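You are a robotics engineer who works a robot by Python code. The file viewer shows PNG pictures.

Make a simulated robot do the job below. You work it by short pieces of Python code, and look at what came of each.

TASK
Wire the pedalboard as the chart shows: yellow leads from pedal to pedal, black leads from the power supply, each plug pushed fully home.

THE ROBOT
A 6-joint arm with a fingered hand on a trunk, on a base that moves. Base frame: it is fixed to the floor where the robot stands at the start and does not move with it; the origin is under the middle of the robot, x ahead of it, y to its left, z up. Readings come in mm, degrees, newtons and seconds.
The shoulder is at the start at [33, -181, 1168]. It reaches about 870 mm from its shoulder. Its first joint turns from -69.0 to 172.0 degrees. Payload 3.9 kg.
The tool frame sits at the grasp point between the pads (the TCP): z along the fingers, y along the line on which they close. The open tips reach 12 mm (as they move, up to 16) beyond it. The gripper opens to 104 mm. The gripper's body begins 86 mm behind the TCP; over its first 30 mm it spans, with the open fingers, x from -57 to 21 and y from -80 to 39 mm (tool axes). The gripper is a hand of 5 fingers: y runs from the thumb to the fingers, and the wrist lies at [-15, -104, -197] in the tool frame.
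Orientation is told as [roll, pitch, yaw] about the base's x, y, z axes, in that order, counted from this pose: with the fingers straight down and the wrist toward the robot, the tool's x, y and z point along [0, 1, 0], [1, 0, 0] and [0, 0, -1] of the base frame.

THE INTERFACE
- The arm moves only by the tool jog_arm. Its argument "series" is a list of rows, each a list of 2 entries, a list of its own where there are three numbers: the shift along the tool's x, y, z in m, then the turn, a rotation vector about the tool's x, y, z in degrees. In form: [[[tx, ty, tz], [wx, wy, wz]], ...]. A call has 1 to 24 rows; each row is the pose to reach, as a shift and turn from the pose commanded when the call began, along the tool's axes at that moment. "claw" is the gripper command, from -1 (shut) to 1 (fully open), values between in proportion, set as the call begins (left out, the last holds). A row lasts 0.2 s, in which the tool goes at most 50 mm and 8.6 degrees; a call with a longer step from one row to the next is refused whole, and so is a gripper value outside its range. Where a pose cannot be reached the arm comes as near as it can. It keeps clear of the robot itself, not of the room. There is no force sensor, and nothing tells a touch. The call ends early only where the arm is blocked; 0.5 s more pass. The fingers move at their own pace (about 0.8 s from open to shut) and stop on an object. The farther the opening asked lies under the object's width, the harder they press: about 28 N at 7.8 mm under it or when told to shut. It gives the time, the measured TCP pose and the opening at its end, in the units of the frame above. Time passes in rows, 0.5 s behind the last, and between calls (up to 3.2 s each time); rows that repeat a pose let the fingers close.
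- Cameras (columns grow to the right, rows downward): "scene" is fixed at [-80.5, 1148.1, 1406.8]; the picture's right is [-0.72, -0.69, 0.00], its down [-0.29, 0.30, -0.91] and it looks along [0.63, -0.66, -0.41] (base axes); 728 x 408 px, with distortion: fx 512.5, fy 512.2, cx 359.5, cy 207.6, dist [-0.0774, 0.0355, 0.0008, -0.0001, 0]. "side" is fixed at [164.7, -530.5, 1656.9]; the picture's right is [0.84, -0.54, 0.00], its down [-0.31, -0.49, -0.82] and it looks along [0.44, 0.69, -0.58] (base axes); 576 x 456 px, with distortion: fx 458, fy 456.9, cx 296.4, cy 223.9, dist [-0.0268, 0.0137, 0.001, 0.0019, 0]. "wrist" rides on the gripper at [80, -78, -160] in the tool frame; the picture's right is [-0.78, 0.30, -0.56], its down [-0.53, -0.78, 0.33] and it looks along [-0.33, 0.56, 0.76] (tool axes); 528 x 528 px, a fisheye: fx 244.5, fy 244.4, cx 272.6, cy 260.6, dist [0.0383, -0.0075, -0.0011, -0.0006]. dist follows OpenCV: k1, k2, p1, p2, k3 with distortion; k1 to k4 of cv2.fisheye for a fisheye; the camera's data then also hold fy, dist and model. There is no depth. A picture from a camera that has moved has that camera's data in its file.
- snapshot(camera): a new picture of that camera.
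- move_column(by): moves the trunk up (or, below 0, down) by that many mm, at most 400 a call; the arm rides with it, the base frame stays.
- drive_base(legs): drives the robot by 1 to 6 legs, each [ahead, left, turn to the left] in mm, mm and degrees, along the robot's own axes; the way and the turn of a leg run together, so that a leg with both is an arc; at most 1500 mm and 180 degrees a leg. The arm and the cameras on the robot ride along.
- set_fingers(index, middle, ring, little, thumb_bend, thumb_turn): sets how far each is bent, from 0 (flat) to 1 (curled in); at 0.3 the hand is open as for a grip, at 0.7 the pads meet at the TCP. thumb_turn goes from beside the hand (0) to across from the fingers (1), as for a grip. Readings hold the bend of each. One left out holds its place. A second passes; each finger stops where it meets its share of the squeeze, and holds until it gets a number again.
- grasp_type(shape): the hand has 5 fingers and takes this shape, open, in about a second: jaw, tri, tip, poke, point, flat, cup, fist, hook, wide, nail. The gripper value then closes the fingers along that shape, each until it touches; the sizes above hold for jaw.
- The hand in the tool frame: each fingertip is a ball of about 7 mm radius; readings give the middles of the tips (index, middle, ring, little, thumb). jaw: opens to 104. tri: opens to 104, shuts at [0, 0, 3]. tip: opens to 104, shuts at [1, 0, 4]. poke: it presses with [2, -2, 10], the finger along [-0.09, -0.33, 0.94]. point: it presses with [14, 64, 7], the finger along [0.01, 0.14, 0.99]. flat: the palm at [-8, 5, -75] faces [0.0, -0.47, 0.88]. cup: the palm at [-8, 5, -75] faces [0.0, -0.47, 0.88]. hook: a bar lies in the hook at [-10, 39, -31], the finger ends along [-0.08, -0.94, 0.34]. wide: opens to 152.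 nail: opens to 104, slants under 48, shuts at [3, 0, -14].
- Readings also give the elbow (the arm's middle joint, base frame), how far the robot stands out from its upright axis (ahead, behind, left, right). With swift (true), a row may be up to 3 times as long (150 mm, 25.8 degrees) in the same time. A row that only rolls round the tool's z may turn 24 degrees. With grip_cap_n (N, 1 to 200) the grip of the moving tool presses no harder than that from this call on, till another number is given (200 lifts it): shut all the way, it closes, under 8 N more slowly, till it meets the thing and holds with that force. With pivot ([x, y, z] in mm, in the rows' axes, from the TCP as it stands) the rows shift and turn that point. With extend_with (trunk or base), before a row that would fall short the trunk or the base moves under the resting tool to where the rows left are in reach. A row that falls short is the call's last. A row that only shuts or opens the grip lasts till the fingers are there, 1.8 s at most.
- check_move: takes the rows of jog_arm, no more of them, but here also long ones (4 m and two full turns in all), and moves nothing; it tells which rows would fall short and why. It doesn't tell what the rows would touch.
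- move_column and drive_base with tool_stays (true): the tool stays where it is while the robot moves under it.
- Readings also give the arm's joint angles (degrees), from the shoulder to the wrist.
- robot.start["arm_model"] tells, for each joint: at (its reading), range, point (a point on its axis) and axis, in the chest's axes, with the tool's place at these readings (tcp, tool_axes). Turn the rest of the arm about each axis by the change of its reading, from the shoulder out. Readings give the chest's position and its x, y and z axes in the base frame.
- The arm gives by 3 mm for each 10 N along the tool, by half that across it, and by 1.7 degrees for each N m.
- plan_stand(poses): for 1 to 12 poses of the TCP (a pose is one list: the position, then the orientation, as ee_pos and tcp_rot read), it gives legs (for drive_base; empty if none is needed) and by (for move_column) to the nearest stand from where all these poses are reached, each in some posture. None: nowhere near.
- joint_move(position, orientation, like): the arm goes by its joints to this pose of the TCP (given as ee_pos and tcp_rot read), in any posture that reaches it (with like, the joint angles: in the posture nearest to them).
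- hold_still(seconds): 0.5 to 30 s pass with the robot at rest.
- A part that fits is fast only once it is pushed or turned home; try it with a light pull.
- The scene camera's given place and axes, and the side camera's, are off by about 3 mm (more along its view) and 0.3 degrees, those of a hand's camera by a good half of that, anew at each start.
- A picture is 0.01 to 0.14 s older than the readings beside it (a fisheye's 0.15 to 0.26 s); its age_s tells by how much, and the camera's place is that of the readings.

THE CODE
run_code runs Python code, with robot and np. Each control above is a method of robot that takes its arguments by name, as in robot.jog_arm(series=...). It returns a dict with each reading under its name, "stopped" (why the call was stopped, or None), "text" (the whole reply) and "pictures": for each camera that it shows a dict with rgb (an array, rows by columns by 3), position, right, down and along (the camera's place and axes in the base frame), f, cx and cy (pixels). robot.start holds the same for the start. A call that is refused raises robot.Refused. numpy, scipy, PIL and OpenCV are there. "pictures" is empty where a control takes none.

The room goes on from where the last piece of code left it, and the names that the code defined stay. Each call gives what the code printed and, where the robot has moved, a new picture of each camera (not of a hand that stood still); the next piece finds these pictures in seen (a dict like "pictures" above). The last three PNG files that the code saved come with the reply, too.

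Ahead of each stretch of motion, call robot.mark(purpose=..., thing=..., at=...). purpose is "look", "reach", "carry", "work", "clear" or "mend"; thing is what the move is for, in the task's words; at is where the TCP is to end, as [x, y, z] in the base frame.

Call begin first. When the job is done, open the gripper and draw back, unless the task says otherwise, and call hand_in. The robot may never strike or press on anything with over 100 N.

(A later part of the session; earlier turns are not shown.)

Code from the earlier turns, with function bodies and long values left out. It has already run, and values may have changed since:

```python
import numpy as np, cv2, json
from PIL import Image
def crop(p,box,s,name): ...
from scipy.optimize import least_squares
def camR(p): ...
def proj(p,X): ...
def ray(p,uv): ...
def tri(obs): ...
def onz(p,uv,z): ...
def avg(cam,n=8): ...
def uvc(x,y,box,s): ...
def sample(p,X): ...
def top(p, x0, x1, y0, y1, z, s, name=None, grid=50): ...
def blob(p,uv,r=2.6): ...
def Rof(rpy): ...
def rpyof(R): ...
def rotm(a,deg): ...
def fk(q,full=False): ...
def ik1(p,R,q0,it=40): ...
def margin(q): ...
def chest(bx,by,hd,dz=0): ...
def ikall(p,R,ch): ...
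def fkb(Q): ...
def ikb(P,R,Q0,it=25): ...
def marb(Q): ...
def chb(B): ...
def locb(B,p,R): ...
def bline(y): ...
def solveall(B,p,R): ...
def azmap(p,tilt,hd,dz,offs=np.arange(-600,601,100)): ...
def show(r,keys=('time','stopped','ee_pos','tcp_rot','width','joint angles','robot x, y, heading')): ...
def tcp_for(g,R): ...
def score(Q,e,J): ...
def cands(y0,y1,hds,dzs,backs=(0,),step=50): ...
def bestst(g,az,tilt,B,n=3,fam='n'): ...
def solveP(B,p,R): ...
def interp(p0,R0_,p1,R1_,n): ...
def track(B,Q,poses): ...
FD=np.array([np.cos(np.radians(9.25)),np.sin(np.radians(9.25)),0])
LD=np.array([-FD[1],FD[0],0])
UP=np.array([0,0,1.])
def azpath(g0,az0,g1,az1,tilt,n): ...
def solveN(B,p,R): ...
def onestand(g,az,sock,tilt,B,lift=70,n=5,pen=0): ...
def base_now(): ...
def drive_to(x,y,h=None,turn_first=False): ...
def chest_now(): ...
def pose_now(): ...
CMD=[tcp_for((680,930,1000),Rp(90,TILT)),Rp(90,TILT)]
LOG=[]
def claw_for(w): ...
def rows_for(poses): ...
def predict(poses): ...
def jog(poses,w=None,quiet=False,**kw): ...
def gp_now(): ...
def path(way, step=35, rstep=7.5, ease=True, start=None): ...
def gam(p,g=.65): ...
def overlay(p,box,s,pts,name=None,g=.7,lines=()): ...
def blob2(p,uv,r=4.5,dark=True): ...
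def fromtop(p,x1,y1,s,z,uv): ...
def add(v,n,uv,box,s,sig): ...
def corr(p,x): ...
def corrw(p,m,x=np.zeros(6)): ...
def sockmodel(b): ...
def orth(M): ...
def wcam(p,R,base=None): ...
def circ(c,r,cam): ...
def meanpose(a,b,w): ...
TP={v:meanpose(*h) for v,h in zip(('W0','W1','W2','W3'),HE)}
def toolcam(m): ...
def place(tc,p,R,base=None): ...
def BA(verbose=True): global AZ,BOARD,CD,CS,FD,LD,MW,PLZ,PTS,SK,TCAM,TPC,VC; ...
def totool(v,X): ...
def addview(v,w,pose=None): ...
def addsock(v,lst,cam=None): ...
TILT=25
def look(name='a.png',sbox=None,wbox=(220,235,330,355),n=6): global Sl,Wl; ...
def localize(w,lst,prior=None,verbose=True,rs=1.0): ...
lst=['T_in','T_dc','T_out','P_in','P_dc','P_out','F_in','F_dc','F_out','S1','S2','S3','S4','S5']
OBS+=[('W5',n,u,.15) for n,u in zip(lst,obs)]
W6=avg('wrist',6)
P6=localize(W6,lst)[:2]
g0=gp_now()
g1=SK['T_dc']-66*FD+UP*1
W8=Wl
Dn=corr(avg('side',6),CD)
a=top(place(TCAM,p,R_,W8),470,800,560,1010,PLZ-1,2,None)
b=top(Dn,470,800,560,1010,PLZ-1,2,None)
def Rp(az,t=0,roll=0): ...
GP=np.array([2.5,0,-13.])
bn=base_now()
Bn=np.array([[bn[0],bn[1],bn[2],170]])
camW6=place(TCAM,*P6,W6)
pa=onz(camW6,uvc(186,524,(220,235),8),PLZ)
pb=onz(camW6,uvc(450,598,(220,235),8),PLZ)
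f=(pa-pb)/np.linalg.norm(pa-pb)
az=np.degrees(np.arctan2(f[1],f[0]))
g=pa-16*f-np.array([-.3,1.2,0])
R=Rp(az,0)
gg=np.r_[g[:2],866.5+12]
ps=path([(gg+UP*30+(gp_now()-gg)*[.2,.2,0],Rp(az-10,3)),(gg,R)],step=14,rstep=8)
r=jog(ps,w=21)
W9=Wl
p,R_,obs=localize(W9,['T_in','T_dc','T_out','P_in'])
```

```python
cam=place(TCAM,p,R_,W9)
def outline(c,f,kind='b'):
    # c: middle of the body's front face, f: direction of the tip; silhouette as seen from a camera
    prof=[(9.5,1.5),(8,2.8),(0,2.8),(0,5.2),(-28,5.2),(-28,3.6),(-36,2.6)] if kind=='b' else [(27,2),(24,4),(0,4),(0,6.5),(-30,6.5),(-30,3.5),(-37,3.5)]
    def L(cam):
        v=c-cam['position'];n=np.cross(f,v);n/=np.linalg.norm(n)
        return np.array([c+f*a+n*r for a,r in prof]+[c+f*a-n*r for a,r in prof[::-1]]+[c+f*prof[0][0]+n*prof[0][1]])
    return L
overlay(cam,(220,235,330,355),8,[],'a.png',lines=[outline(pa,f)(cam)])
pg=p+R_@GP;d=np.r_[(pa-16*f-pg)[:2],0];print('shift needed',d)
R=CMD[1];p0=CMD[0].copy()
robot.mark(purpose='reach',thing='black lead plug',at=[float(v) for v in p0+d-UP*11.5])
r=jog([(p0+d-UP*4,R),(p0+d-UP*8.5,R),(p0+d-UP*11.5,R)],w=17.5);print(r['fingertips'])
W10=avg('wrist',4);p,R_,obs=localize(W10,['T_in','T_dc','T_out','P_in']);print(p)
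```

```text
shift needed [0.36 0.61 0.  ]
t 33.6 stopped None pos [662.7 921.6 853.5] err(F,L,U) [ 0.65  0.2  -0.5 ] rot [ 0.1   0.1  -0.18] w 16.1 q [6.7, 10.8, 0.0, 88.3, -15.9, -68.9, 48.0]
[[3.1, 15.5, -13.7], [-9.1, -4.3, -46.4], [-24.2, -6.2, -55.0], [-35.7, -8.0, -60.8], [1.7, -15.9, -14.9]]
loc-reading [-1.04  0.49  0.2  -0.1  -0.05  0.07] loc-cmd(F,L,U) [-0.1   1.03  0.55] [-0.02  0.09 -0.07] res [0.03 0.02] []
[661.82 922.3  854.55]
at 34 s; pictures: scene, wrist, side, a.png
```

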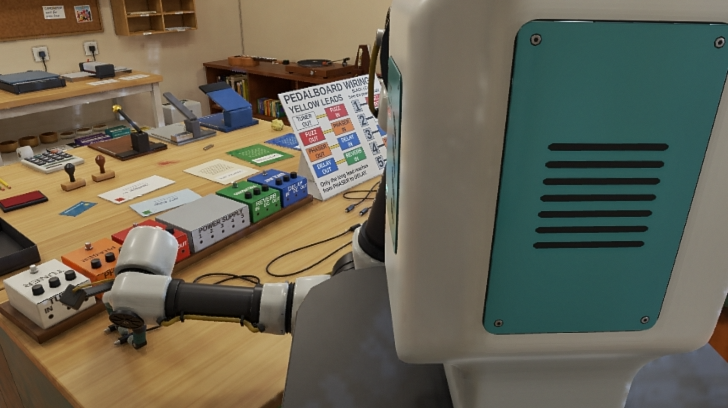

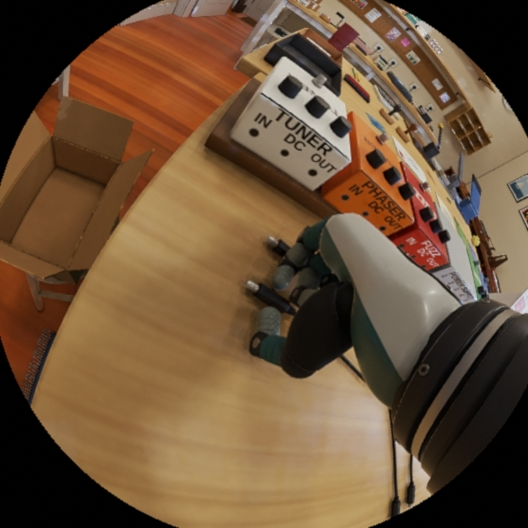

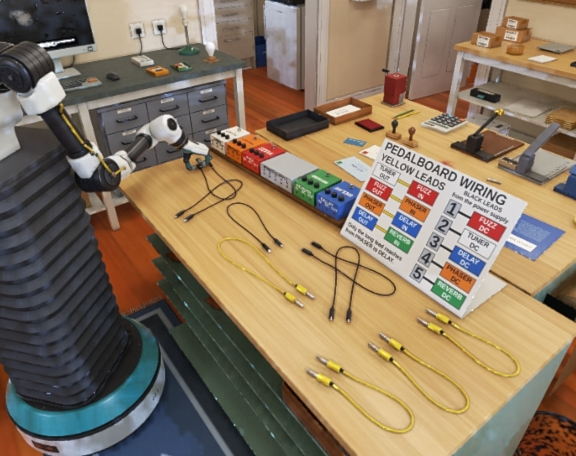

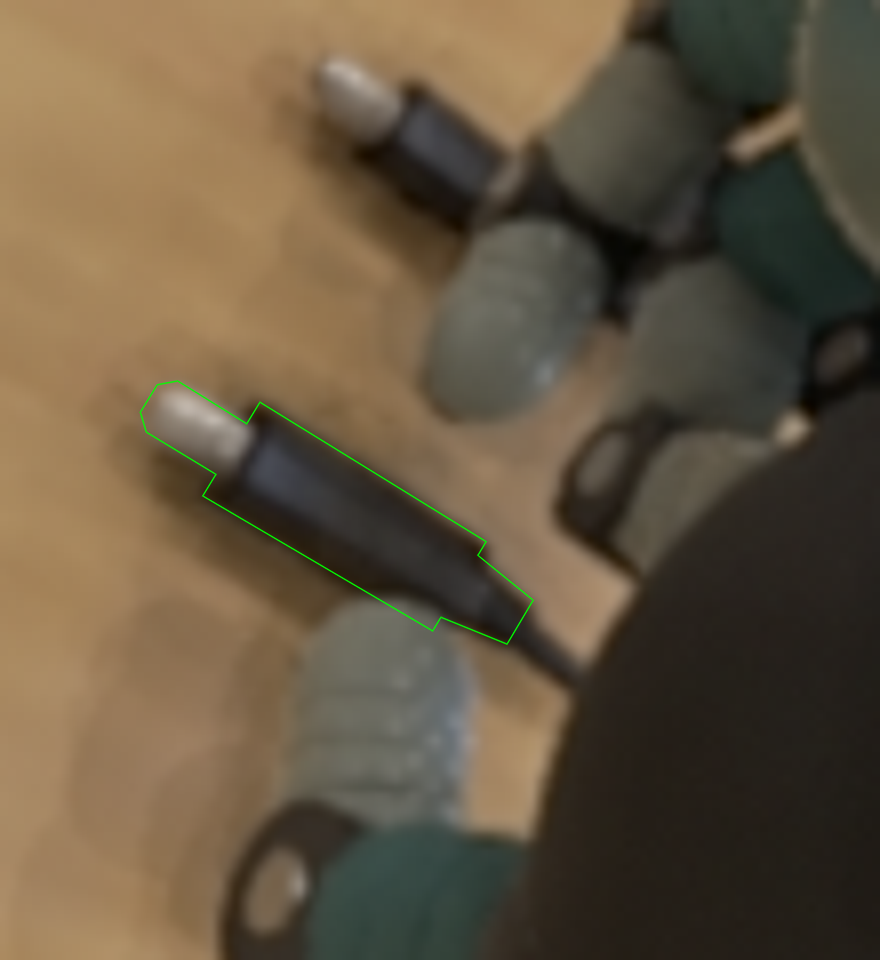

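```python
r=jog([(CMD[0]-UP*.8,CMD[1])]*3,w=0,grip_cap_n=12);print(r['fingertips'],r['bend'])
look();W11=Wl;P11=localize(W11,['T_in','T_dc','T_out','P_in'])[:2]
overlay(place(TCAM,*P11,W11),(230,255,320,345),11,[],'b.png',lines=[outline(pa,f)(place(TCAM,*P11,W11))])
```

```text
t 35.7 stopped None pos [661.9 921.1 854. ] err(F,L,U) [-0.22 -0.16  0.8 ] rot [ 0.1   0.1  -0.18] w 6.0 q [6.6, 10.9, 0.0, 88.2, -15.8, -68.7, 48.1]
[[5.1, 9.5, -12.9], [-7.7, -2.5, -58.2], [-24.5, -4.9, -64.1], [-35.1, -6.4, -70.1], [2.5, -12.5, -15.9]] [0.75, 1.0, 1.0, 1.0, 0.5, 1.0]
loc-reading [-0.07  0.78 -0.57 -0.05  0.03  0.08] loc-cmd(F,L,U) [-0.35  0.4   0.55] [ 0.04  0.18 -0.03] res [0.01 0.03] []
at 36 s; pictures: scene, wrist, side, a.png, b.png
```

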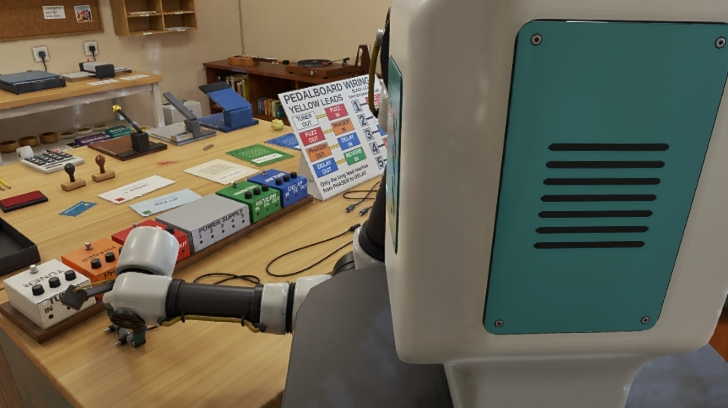

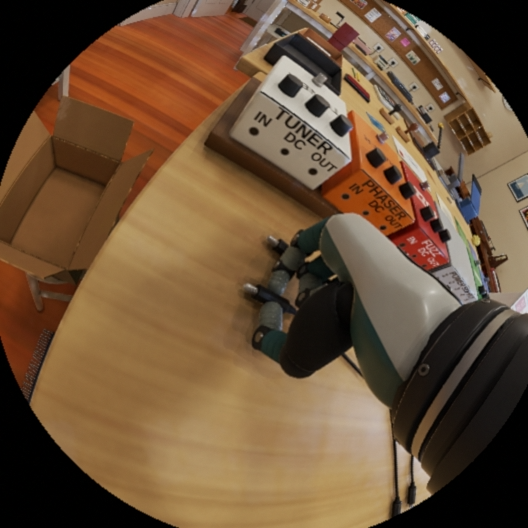

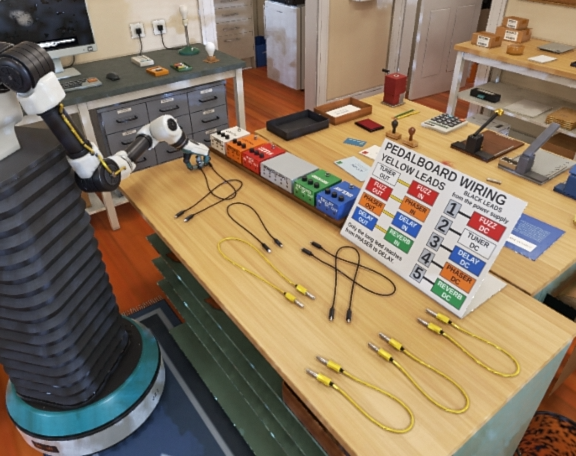

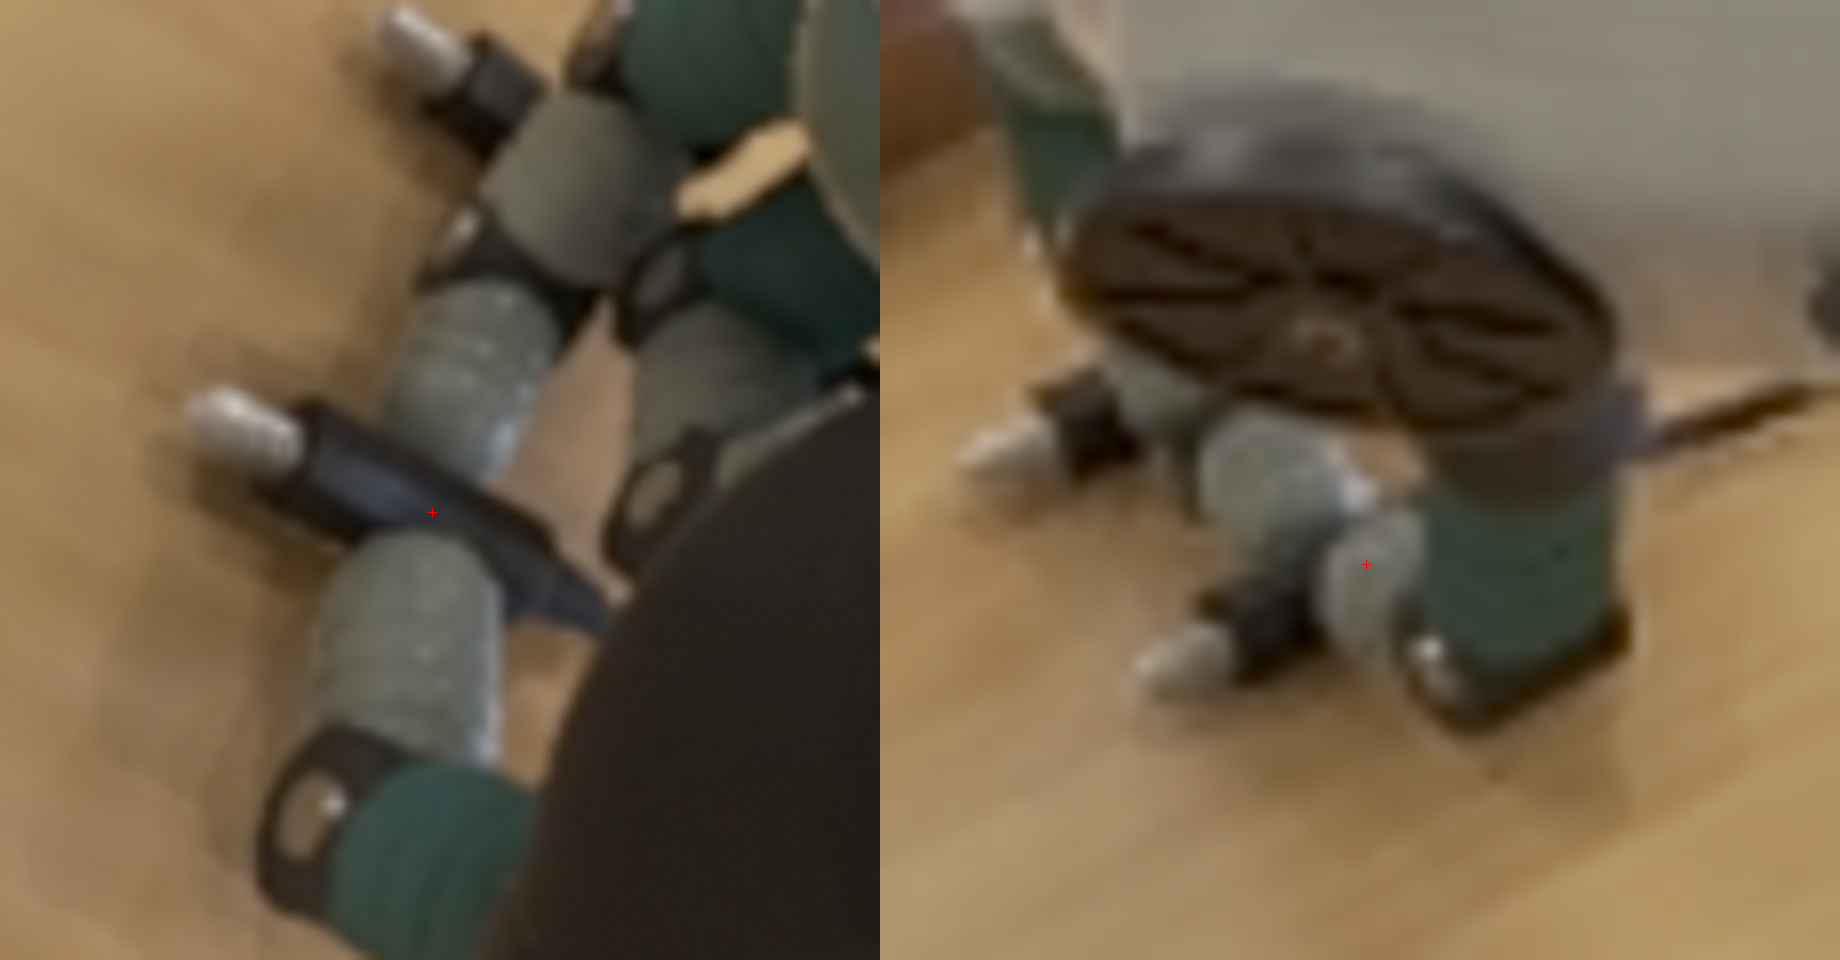

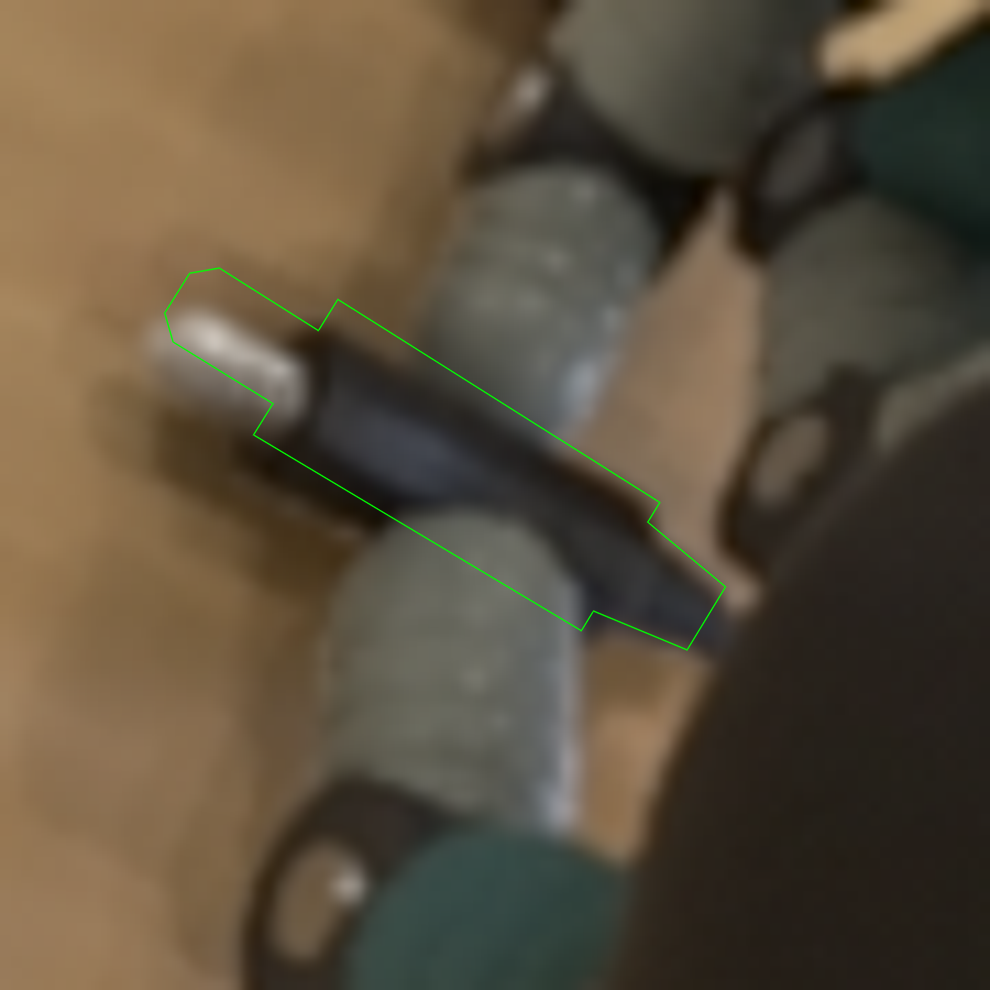

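```python
g0=gp_now();R=CMD[1];g1=SK['T_dc']-112*FD;ROLL=25
ps=path([(g0+UP*18,R)],step=7,ease=False)+path([(g0+UP*38+(g1-g0)*[.15,.15,0],Rp(70,0,4)),(g1,Rp(AZ,0,ROLL))],step=14,rstep=7.5,start=(g0+UP*18,R))
print(len(ps),predict(ps),predict(ps+path([(SK['T_dc']-12*FD,Rp(AZ,0,ROLL))],start=(g1,Rp(AZ,0,ROLL)))))
robot.mark(purpose='carry',thing='black lead plug to TUNER DC',at=[float(v) for v in ps[-1][0]])
r=jog(ps);print(r['fingertips'],r['bend'])
look(wbox=(170,215,330,375))
```

```text
16 (array([  26.,    9.,    0.,   76.,   -2., -108.,  120.]), np.float64(6.5)) (array([ 50.,  12.,   0.,  34.,  -3., -90., 116.]), np.float64(6.5))
t 39.3 stopped None pos [650.  964.3 889.9] err(F,L,U) [ 0.31 -0.33 -0.49] rot [-0.03  0.18 -0.2 ] w 5.5 q [26.7, 9.1, 0.0, 75.3, -2.4, -108.6, 120.5]
[[6.5, 9.1, -13.1], [-7.7, -2.5, -58.2], [-24.5, -4.0, -64.3], [-36.9, -5.3, -69.2], [3.6, -11.7, -14.7]] [0.75, 1.0, 1.0, 1.0, 0.5, 1.0]
at 40 s; pictures: scene, wrist, side, a.png
```

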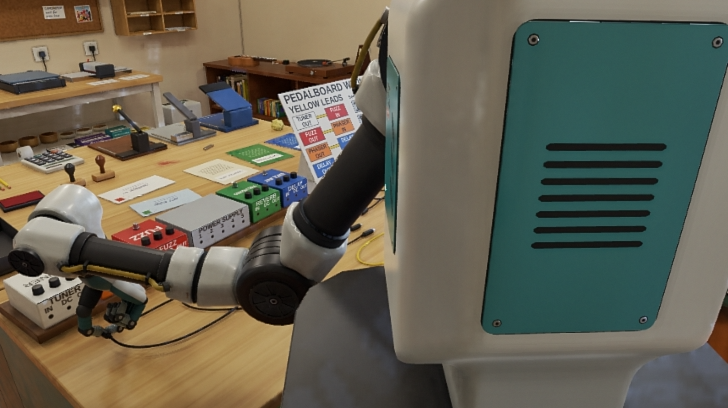

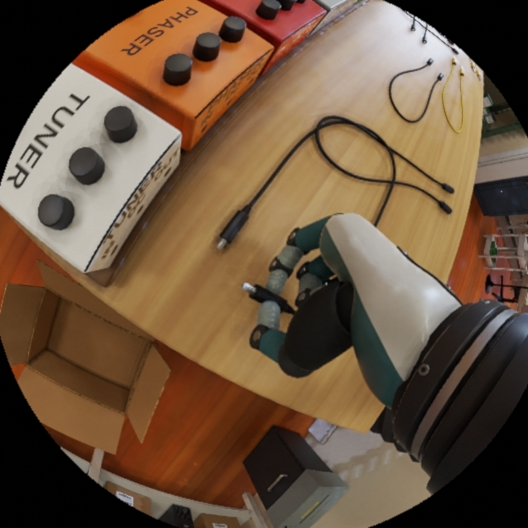

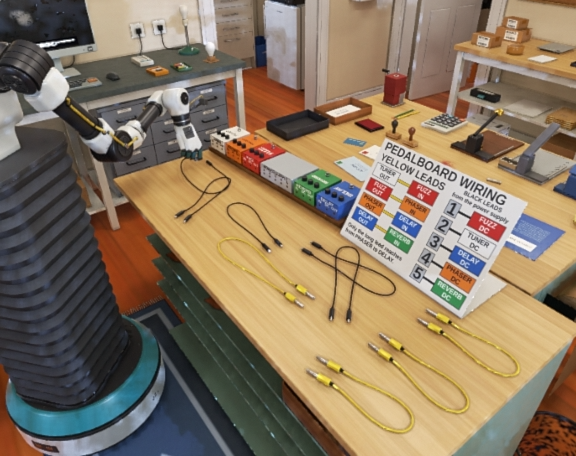

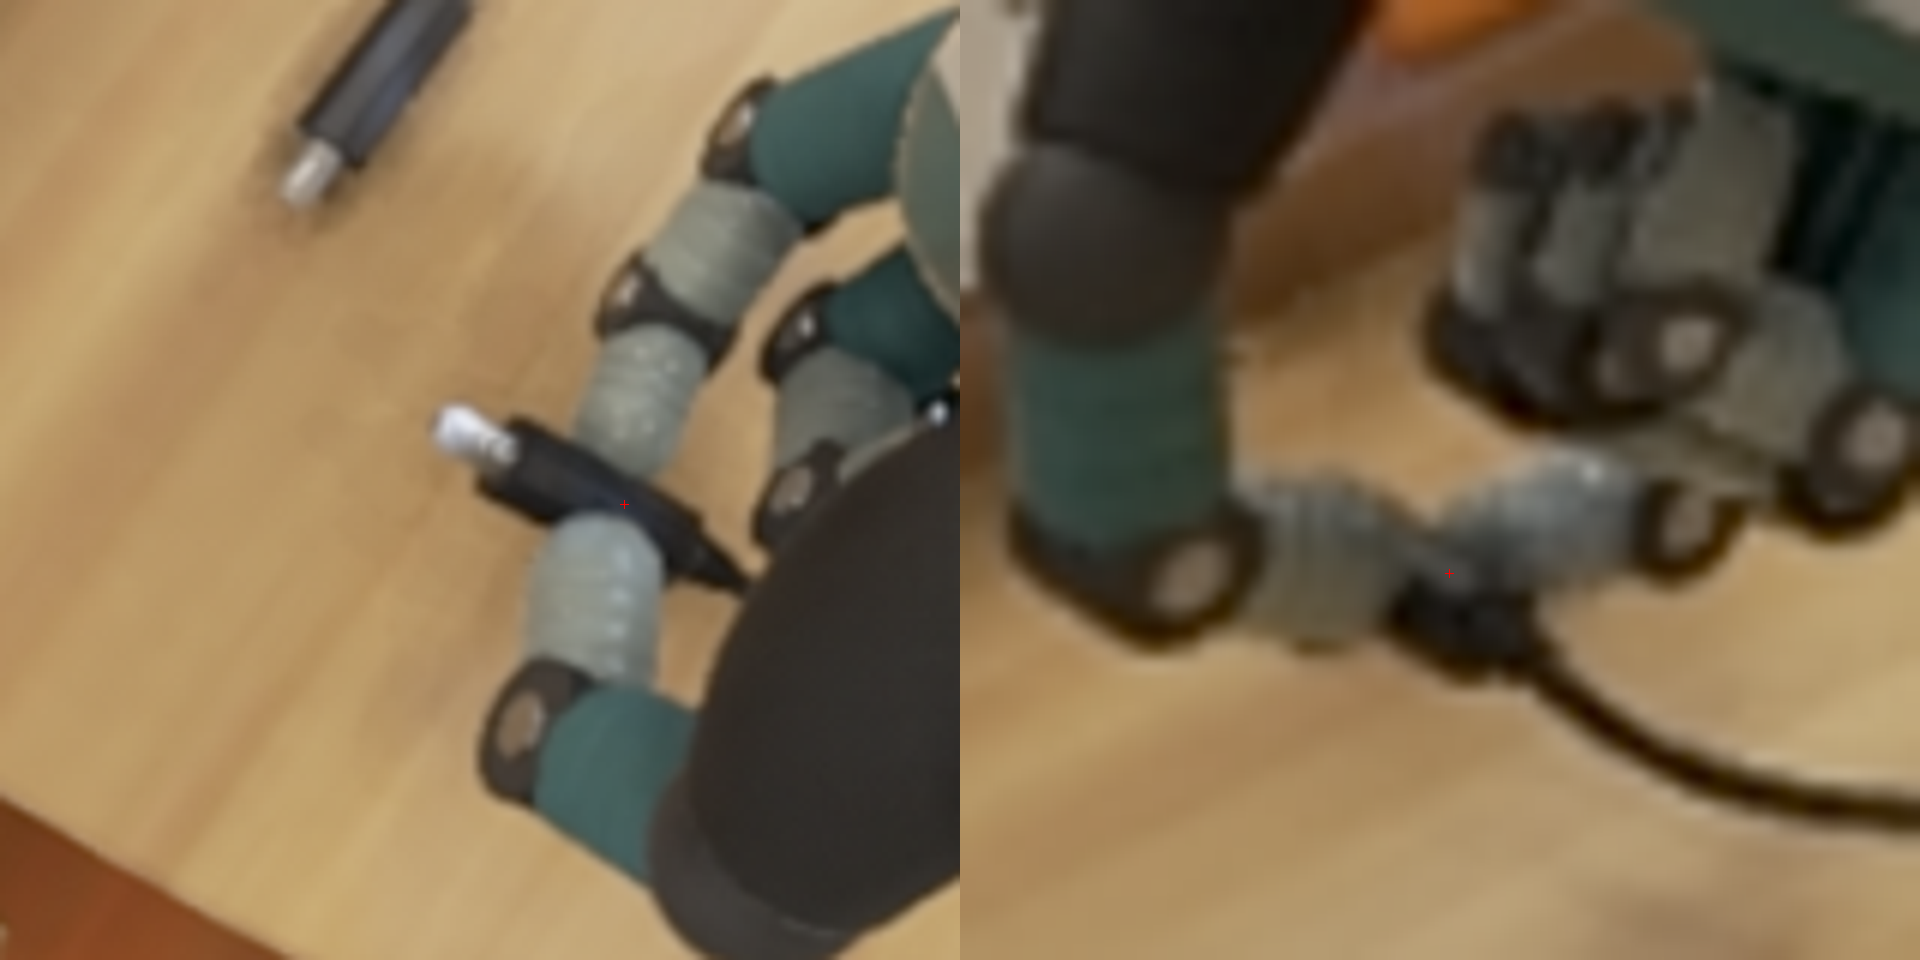

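```python
W12=avg('wrist',10);S12=corr(avg('scene',8),CS)
for v,w,P in (('W9',W9,None),('W11',W11,P11)):
    pass
BA(False);print(BOARD,PLZ)
def B2W(f,l,u): 
    f,l,u=np.broadcast_arrays(f,l,u);return BOARD[:3]+f[...,None]*FD+l[...,None]*LD+u[...,None]*UP
def W2B(X): d=np.array(X)-BOARD[:3];return np.stack([d@FD,d@LD,d[...,2]],-1)
def facev(cam,l0,l1,s=5,u0=-30,u1=45):
    ls=l1-(np.arange(int((l1-l0)*s))+.5)/s;us=u1-(np.arange(int((u1-u0)*s))+.5)/s
    im=np.ascontiguousarray(sample(cam,B2W(0.,ls[None],us[:,None])))
    for l in range(int(np.ceil(l0/10))*10,int(l1),10):
        for u in range(u0,u1,10): cv2.drawMarker(im,(int((l1-l)*s),int((u1-u)*s)),(0,0,255),cv2.MARKER_CROSS,4,1)
        if l%50==0: cv2.putText(im,str(l),(int((l1-l)*s),12),0,.4,(0,0,255),1)
    return im
a=facev(VC['W5'],80,410);b=facev(VC['W5'],-130,200);c=facev(VC['S'],-410,-80)
Image.fromarray(np.vstack([a,b,c])).save('a.png')
crop(gam(W12,.8),(0,0,300,300),4,'b.png')
```

```text
[819.5  635.82 902.     9.28  31.   104.    30.   138.  ] 867.336653290984
at 40 s; pictures: a.png, b.png
```

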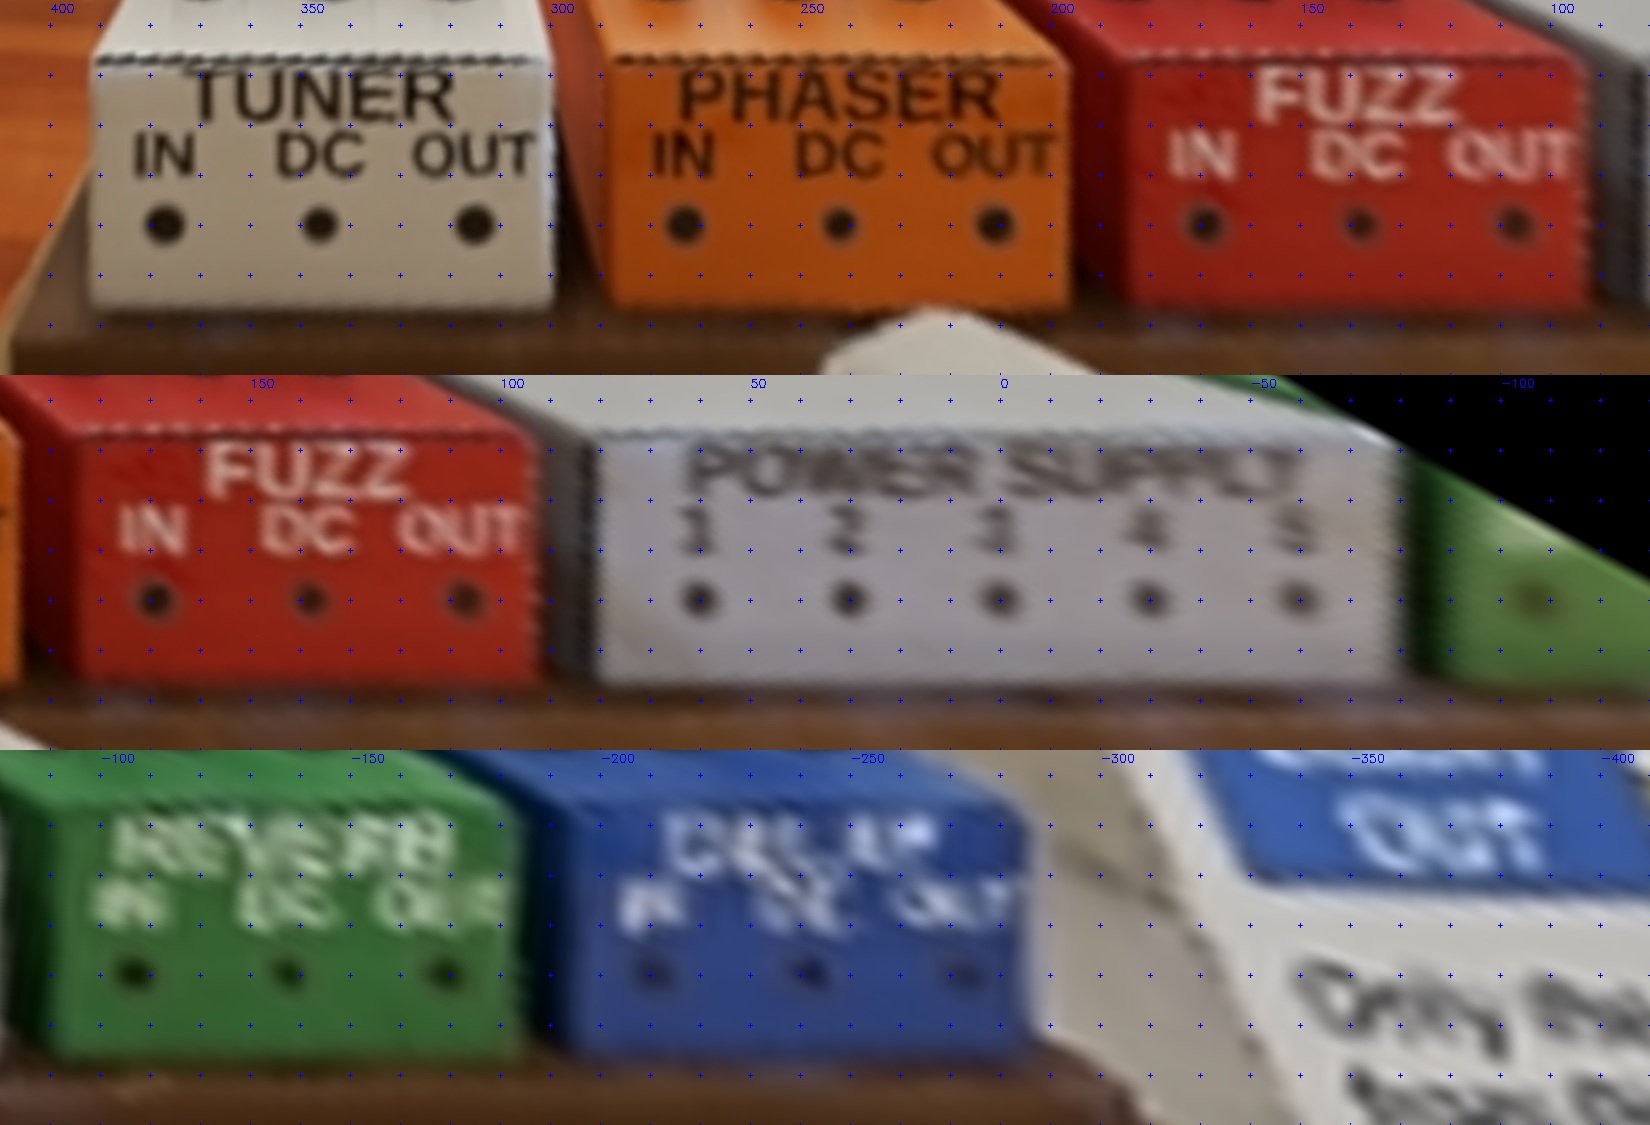

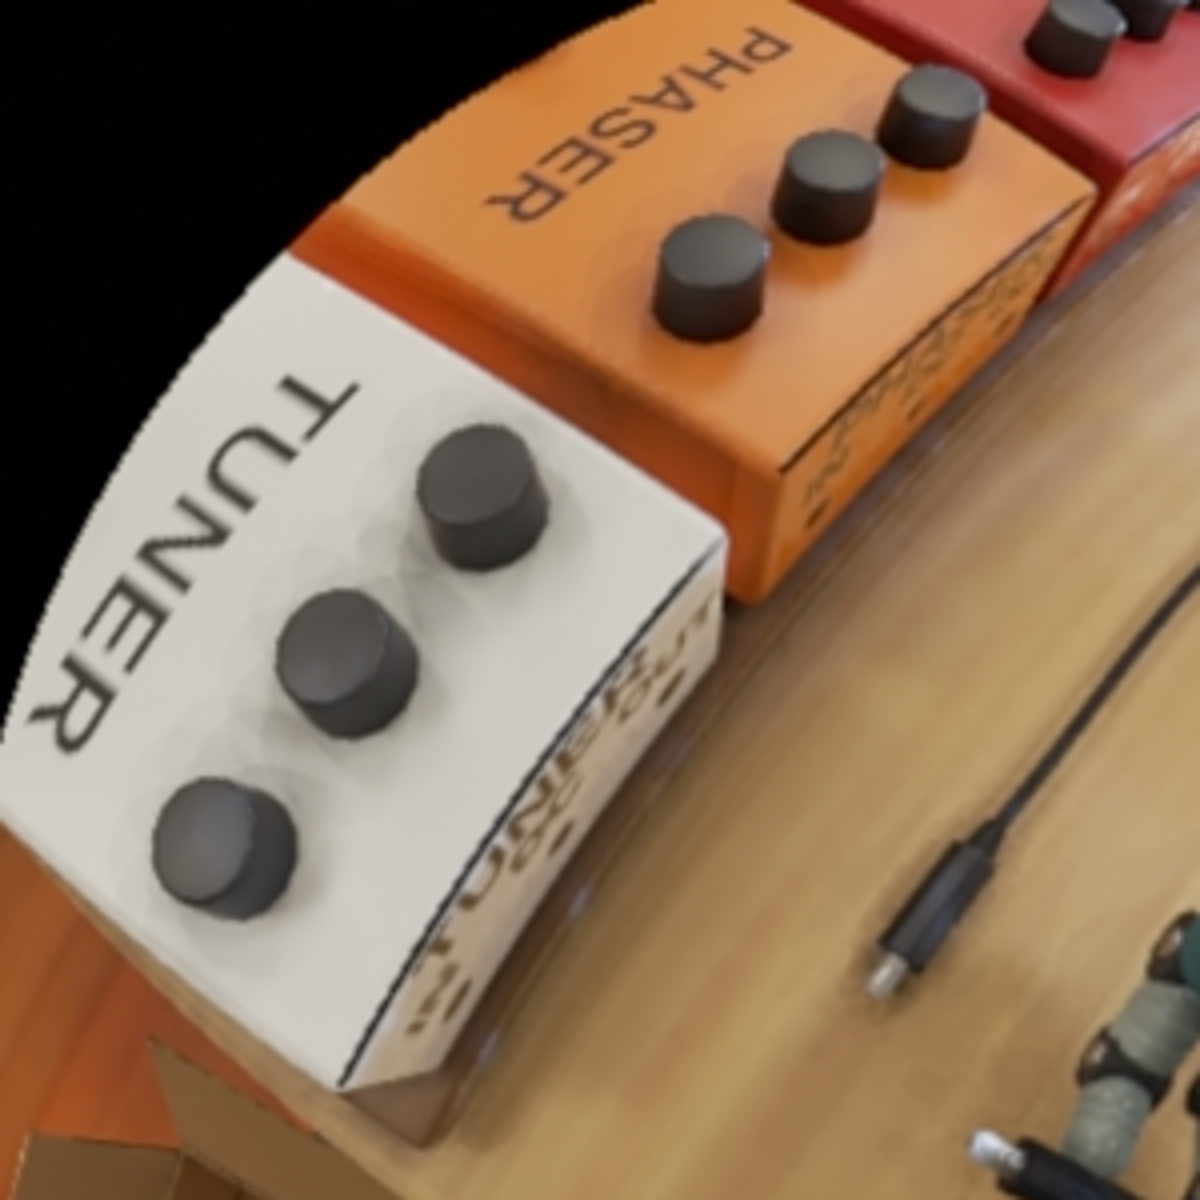

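```python
from scipy import ndimage as ndi
from scipy.spatial import ConvexHull
def chan(w,kind='max'):
    key='_'+kind
    if key not in w:
        g=w['f32'];v={'max':g.max(2),'lum':g.mean(2),'yel':(g[...,0]+g[...,1])/2-g[...,2],'gr':g[...,1]-g[...,2]}[kind];w[key]=ndi.spline_filter(v.astype(float),3)
    return w[key]
def samp(w,kind,uv): return ndi.map_coordinates(chan(w,kind),[uv[...,1],uv[...,0]],order=3,prefilter=False,mode='nearest')
def edges(w,kind,uv,nrm,rng=2.5,sign=1):
    t=np.arange(-rng-1,rng+1.01,.125);v=samp(w,kind,uv[:,None]+t[None,:,None]*nrm[:,None]);g=sign*ndi.gaussian_filter1d(v,4,axis=1,order=1)*8
    gi=g.copy();gi[:,np.abs(t)>rng]=-1e9;i=gi.argmax(1);k=np.arange(len(uv));a,b,c=g[k,i-1],g[k,i],g[k,i+1]
    ok=(b>=a)&(b>=c);d=t[i]+.125*np.clip((a-c)/np.minimum(2*(a-2*b+c),-1e-9),-1,1)
    return d,np.where(ok,b,0)
def sockfit(cam,n,rng=2.5):
    # ellipse template of the hole, seen from this camera
    rad=3.25 if (n[0]=='S' or n.endswith('dc')) else 3.75;c=SK[n];u0=proj(cam,c)[0]
    A=np.array([proj(cam,c+LD*.5)[0]-proj(cam,c-LD*.5)[0],proj(cam,c+UP*.5)[0]-proj(cam,c-UP*.5)[0]]).T
    gx,gy=np.meshgrid(np.linspace(-1,1,13),np.linspace(-1,1,13));m=gx**2+gy**2<=1;D=(A@np.array([gx[m],gy[m]])*rad).T
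    gx,gy=np.meshgrid(np.linspace(-1,1,17),np.linspace(-1,1,17));m=gx**2+gy**2<=1;Wn=(A@np.array([gx[m]*(rad+4),gy[m]*(rad+3.2)])).T
    T=np.exp(-((Wn[:,None]-D[None])**2).sum(2)/2/.75**2).sum(1);T-=T.mean();T/=np.linalg.norm(T)
    def ncc(S):
        v=samp(cam,'max',u0+S[:,None]+Wn[None]);v=v-v.mean(1,keepdims=True);return -(v@T)/np.linalg.norm(v,axis=1),-(v@T)
    return u0,ncc
def grid2(r,s): a=np.arange(-r,r+1e-6,s);return np.stack(np.meshgrid(a,a),-1).reshape(-1,2)
def findsocks(cam,lst,rng=3):
    F=[sockfit(cam,n) for n in lst];G=grid2(rng,.5);s0=G[sum(np.maximum(f[1](G)[0],0)**3 for f in F).argmax()];out=[]
    for n,(u0,f) in zip(lst,F):
        G=s0+grid2(1.25,.25);s=G[f(G)[0].argmax()];G=s+grid2(.24,.03);c=f(G)[0];out.append((n,u0+G[c.argmax()],c.max()))
    return out
PEDL={'T':346,'P':242,'F':138,'R':-138,'D':-242}
KN=np.array([24.,27.,33.,8.5,7.5,12.])  # set back, spacing, top of box, base radius, top radius, height
def knobsil(cam,l,K):
    # silhouette points (board coordinates as functions of K) and image normals
    th=np.linspace(0,2*np.pi,28,endpoint=False);P=knobpts(l,K,np.r_[th,th],np.r_[0*th,0*th+1]);uv=proj(cam,P);h=ConvexHull(uv).vertices
    n=np.roll(uv[h],-1,0)-np.roll(uv[h],1,0);lev=h>=28;keep=(lev==np.roll(lev,1))&(lev==np.roll(lev,-1));n=np.c_[n[:,1],-n[:,0]];n/=np.linalg.norm(n,axis=1,keepdims=True)
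    return np.r_[th,th][h][keep],lev[keep]*1.,n[keep]
def knobpts(l,K,th,lev):
    r=K[3]+(K[4]-K[3])*lev;return B2W(K[0]+r*np.cos(th),l[0]+l[1]*K[1]+r*np.sin(th),K[2]+K[5]*lev)
HANDM=np.zeros((528,528),np.uint8);cv2.fillPoly(HANDM,[np.array([[235,280],[262,255],[285,222],[335,205],[365,210],[465,295],[528,290],[528,528],[425,500],[385,430],[345,360],[295,385],[240,365]])],1)
yy,xx=np.mgrid[:528,:528];HANDM[(W12['f32'].max(2)<8)&(np.hypot(xx-272,yy-260)>230)]=1;HANDM=cv2.dilate(HANDM,np.ones((9,9),np.uint8))
def free(uv):
    i=np.round(uv).astype(int);ok=(i.min(-1)>4)&(i.max(-1)<523);i=np.clip(i,0,527);return ok&(HANDM[i[...,1],i[...,0]]==0)
def knobobs(cam,K,rng,maxd=330):
    out=[]
    for pl in PEDL.values():
        for j in (-1,0,1):
            c=B2W(K[0],pl+j*K[1],K[2]);v=cam['position']-c
            if np.linalg.norm(v)>maxd or v[2]/np.linalg.norm(v)<.45 or not free(proj(cam,c))[0]: continue
            th,lev,n=knobsil(cam,(pl,j),K);uv=proj(cam,knobpts((pl,j),K,th,lev));d,s=edges(cam,'max',uv,n,rng);k=(s>12)&free(uv)
            if k.sum()>8: out.append(((pl,j),th[k],lev[k],n[k],(uv+d[:,None]*n)[k]))
    return out
def knobres(cam,K,ob): return np.concatenate([((proj(cam,knobpts(l,K,th,lev))-uv)*n).sum(1) for l,th,lev,n,uv in ob]) if ob else np.zeros(0)
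P12=meanpose(*pose_now(),W12);cam=place(TCAM,*P12,W12)
fs=findsocks(cam,['T_in','T_dc','T_out','P_in','P_dc','P_out']);print([(n,(u-proj(cam,SK[n])[0]).round(2),round(c,2)) for n,u,c in fs])
print([(n,(u-proj(VC['W5'],SK[n])[0]).round(2),round(c,2)) for n,u,c in findsocks(VC['W5'],lst)])
th=np.linspace(0,2*np.pi,30)
Ls=[knobpts((pl,j),KN,th,0*th+lv) for pl in (346,242) for j in (-1,0,1) for lv in (0,1)]
a=overlay(cam,(0,0,300,300),3,[SK[n] for n in lst[:6]],lines=Ls);b=overlay(VC['W5'],(190,70,415,295),4,[],lines=Ls);Image.fromarray(np.hstack([a,b])).save('a.png')
```

```text
[('T_in', array([-0.31, -2.85]), np.float64(0.95)), ('T_dc', array([-0.09, -2.88]), np.float64(0.96)), ('T_out', array([-0.13, -2.4 ]), np.float64(0.97)), ('P_in', array([ 0.03, -2.03]), np.float64(0.98)), ('P_dc', array([ 0.16, -1.72]), np.float64(0.97)), ('P_out', array([ 0.19, -1.5 ]), np.float64(0.95))]
[('T_in', array([0.03, 0.  ]), np.float64(1.0)), ('T_dc', array([0.03, 0.  ]), np.float64(0.99)), ('T_out', array([0., 0.]), np.float64(1.0)), ('P_in', array([0., 0.]), np.float64(0.99)), ('P_dc', array([0., 0.]), np.float64(0.99)), ('P_out', array([0.03, 0.03]), np.float64(1.0)), ('F_in', array([0.  , 0.06]), np.float64(0.99)), ('F_dc', array([0.06, 0.  ]), np.float64(0.99)), ('F_out', array([-0.06,  0.06]), np.float64(0.99)), ('S1', array([-0.03,  0.  ]), np.float64(0.99)), ('S2', array([ 0.  , -0.06]), np.float64(0.99)), ('S3', array([0.03, 0.  ]), np.float64(0.99)), ('S4', array([0., 0.]), np.float64(0.98)), ('S5', array([-0.03, -0.03]), np.float64(0.98))]
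at 40 s; pictures: a.png
```

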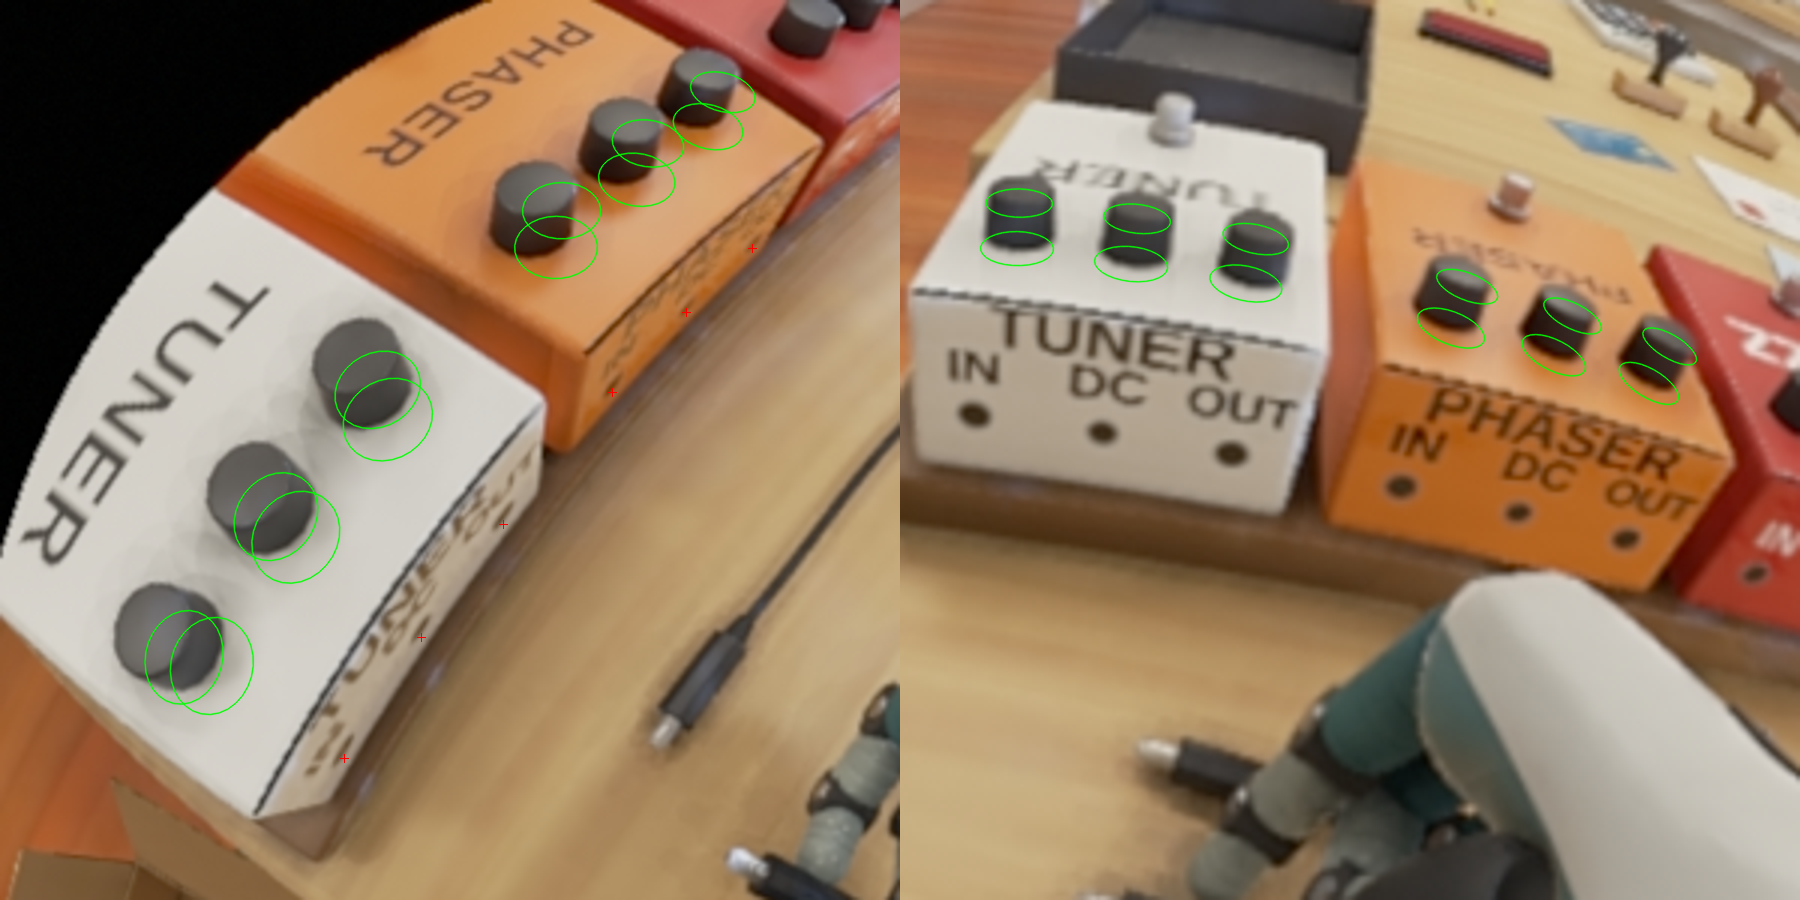

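```python
def logat(t): 
    L=min(LOG,key=lambda l:abs(l[0]-t));return L[3],L[4]
def addfull(v,w,pose,lst):
    addview(v,w,pose);fs=findsocks(place(TCAM,*TP[v],w),lst,4);OBS.extend([(v,n,u,.12) for n,u,c in fs if c>.9]);print(v,[round(c,2) for n,u,c in fs])
addfull('W8',W8,logat(28.1),lst[:6]);addfull('W9',W9,logat(32.5),lst[:4]);addfull('W11',W11,logat(35.7),lst[:4]);addfull('W12',W12,logat(39.3),lst[:6])
BA()
KN=np.array([29.,27,33,8.5,7.5,11])
vs=['W4','W5','W8','W9','W12']
for rng in (4,3,2,1.5):
    ob={v:knobobs(VC[v],KN,rng) for v in vs}
    s=least_squares(lambda K:np.concatenate([knobres(VC[v],K,ob[v]) for v in vs]),KN,loss='cauchy',f_scale=.3);KN=s.x
    print(KN,[(len(ob[v]),round(np.median(np.abs(knobres(VC[v],KN,ob[v]))),2)) for v in vs if ob[v]])
```

```text
W8 [np.float64(0.99), np.float64(0.98), np.float64(0.98), np.float64(0.97), np.float64(0.98), np.float64(0.97)]
W9 [np.float64(0.99), np.float64(0.99), np.float64(0.99), np.float64(0.99)]
W11 [np.float64(0.99), np.float64(0.99), np.float64(0.99), np.float64(0.99)]
W12 [np.float64(0.95), np.float64(0.96), np.float64(0.97), np.float64(0.98), np.float64(0.97), np.float64(0.95)]
S [ 4.48 -3.29 -0.37 -0.09  0.03  0.03] D [-0.74  1.99 -0.85  0.24 -0.04 -0.14] 
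W [ 0.55  1.42  1.97 -0.15  0.12 -0.1 ] [0.38 0.48 0.61 0.1  0.06 0.06]
[[ 0.08  0.02  0.23  0.09 -0.06 -0.06]
 [ 0.39 -3.07 -0.27 -0.22 -0.04 -0.26]
 [ 0.82 -0.98  0.3  -0.09 -0.09 -0.02]
 [-0.27  0.22 -0.07 -0.    0.03  0.02]
 [-0.02  0.64  0.22  0.08 -0.03  0.02]
 [-0.2   0.39  0.37 -0.01 -0.04  0.11]
 [-0.79 -0.18 -0.34 -0.1   0.01 -0.01]
 [-0.3  -0.07 -0.21  0.06  0.02 -0.06]
 [ 0.24  0.44 -0.46 -0.02  0.06  0.06]
 [-0.04  0.66  0.28  0.07 -0.02  0.09]]
board [820.19 635.15 901.64   9.27  31.   104.    30.   138.  ] [0.47 0.37 0.64 0.06] plug z 866.9774910127543 0.7247097224851643
S [0.15 0.17] []
D [0.23 0.16] []
W0 [0.23 0.16] []
W1 [0.32 0.31] []
W2 [0.06 0.03] []
W3 [0.04 0.37] []
W4 [0.09 0.04] []
W5 [0.06 0.05] []
W8 [0.03 0.07] []
W9 [0.02 0.02] []
W11 [0.02 0.03] []
W12 [0.07 0.07] []
[array([ 0.45, -1.  ]), array([-1.03, -2.4 ])] [array([0.88, 0.49]), array([ 0.04, -0.11])]
[30.33 27.98 33.23  8.41  7.59 12.22] [(6, np.float64(0.11)), (4, np.float64(0.12)), (7, np.float64(0.14)), (7, np.float64(0.21))]
[30.32 28.01 33.28  8.52  7.89 12.07] [(6, np.float64(0.1)), (4, np.float64(0.14)), (7, np.float64(0.15)), (7, np.float64(0.19))]
[30.33 28.01 33.28  8.52  7.88 12.05] [(6, np.float64(0.1)), (4, np.float64(0.14)), (7, np.float64(0.14)), (7, np.float64(0.19))]
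[30.33 28.   33.28  8.52  7.88 12.05] [(6, np.float64(0.1)), (4, np.float64(0.14)), (7, np.float64(0.13)), (7, np.float64(0.2))]
at 40 s; pictures: none, as the robot has not moved
```

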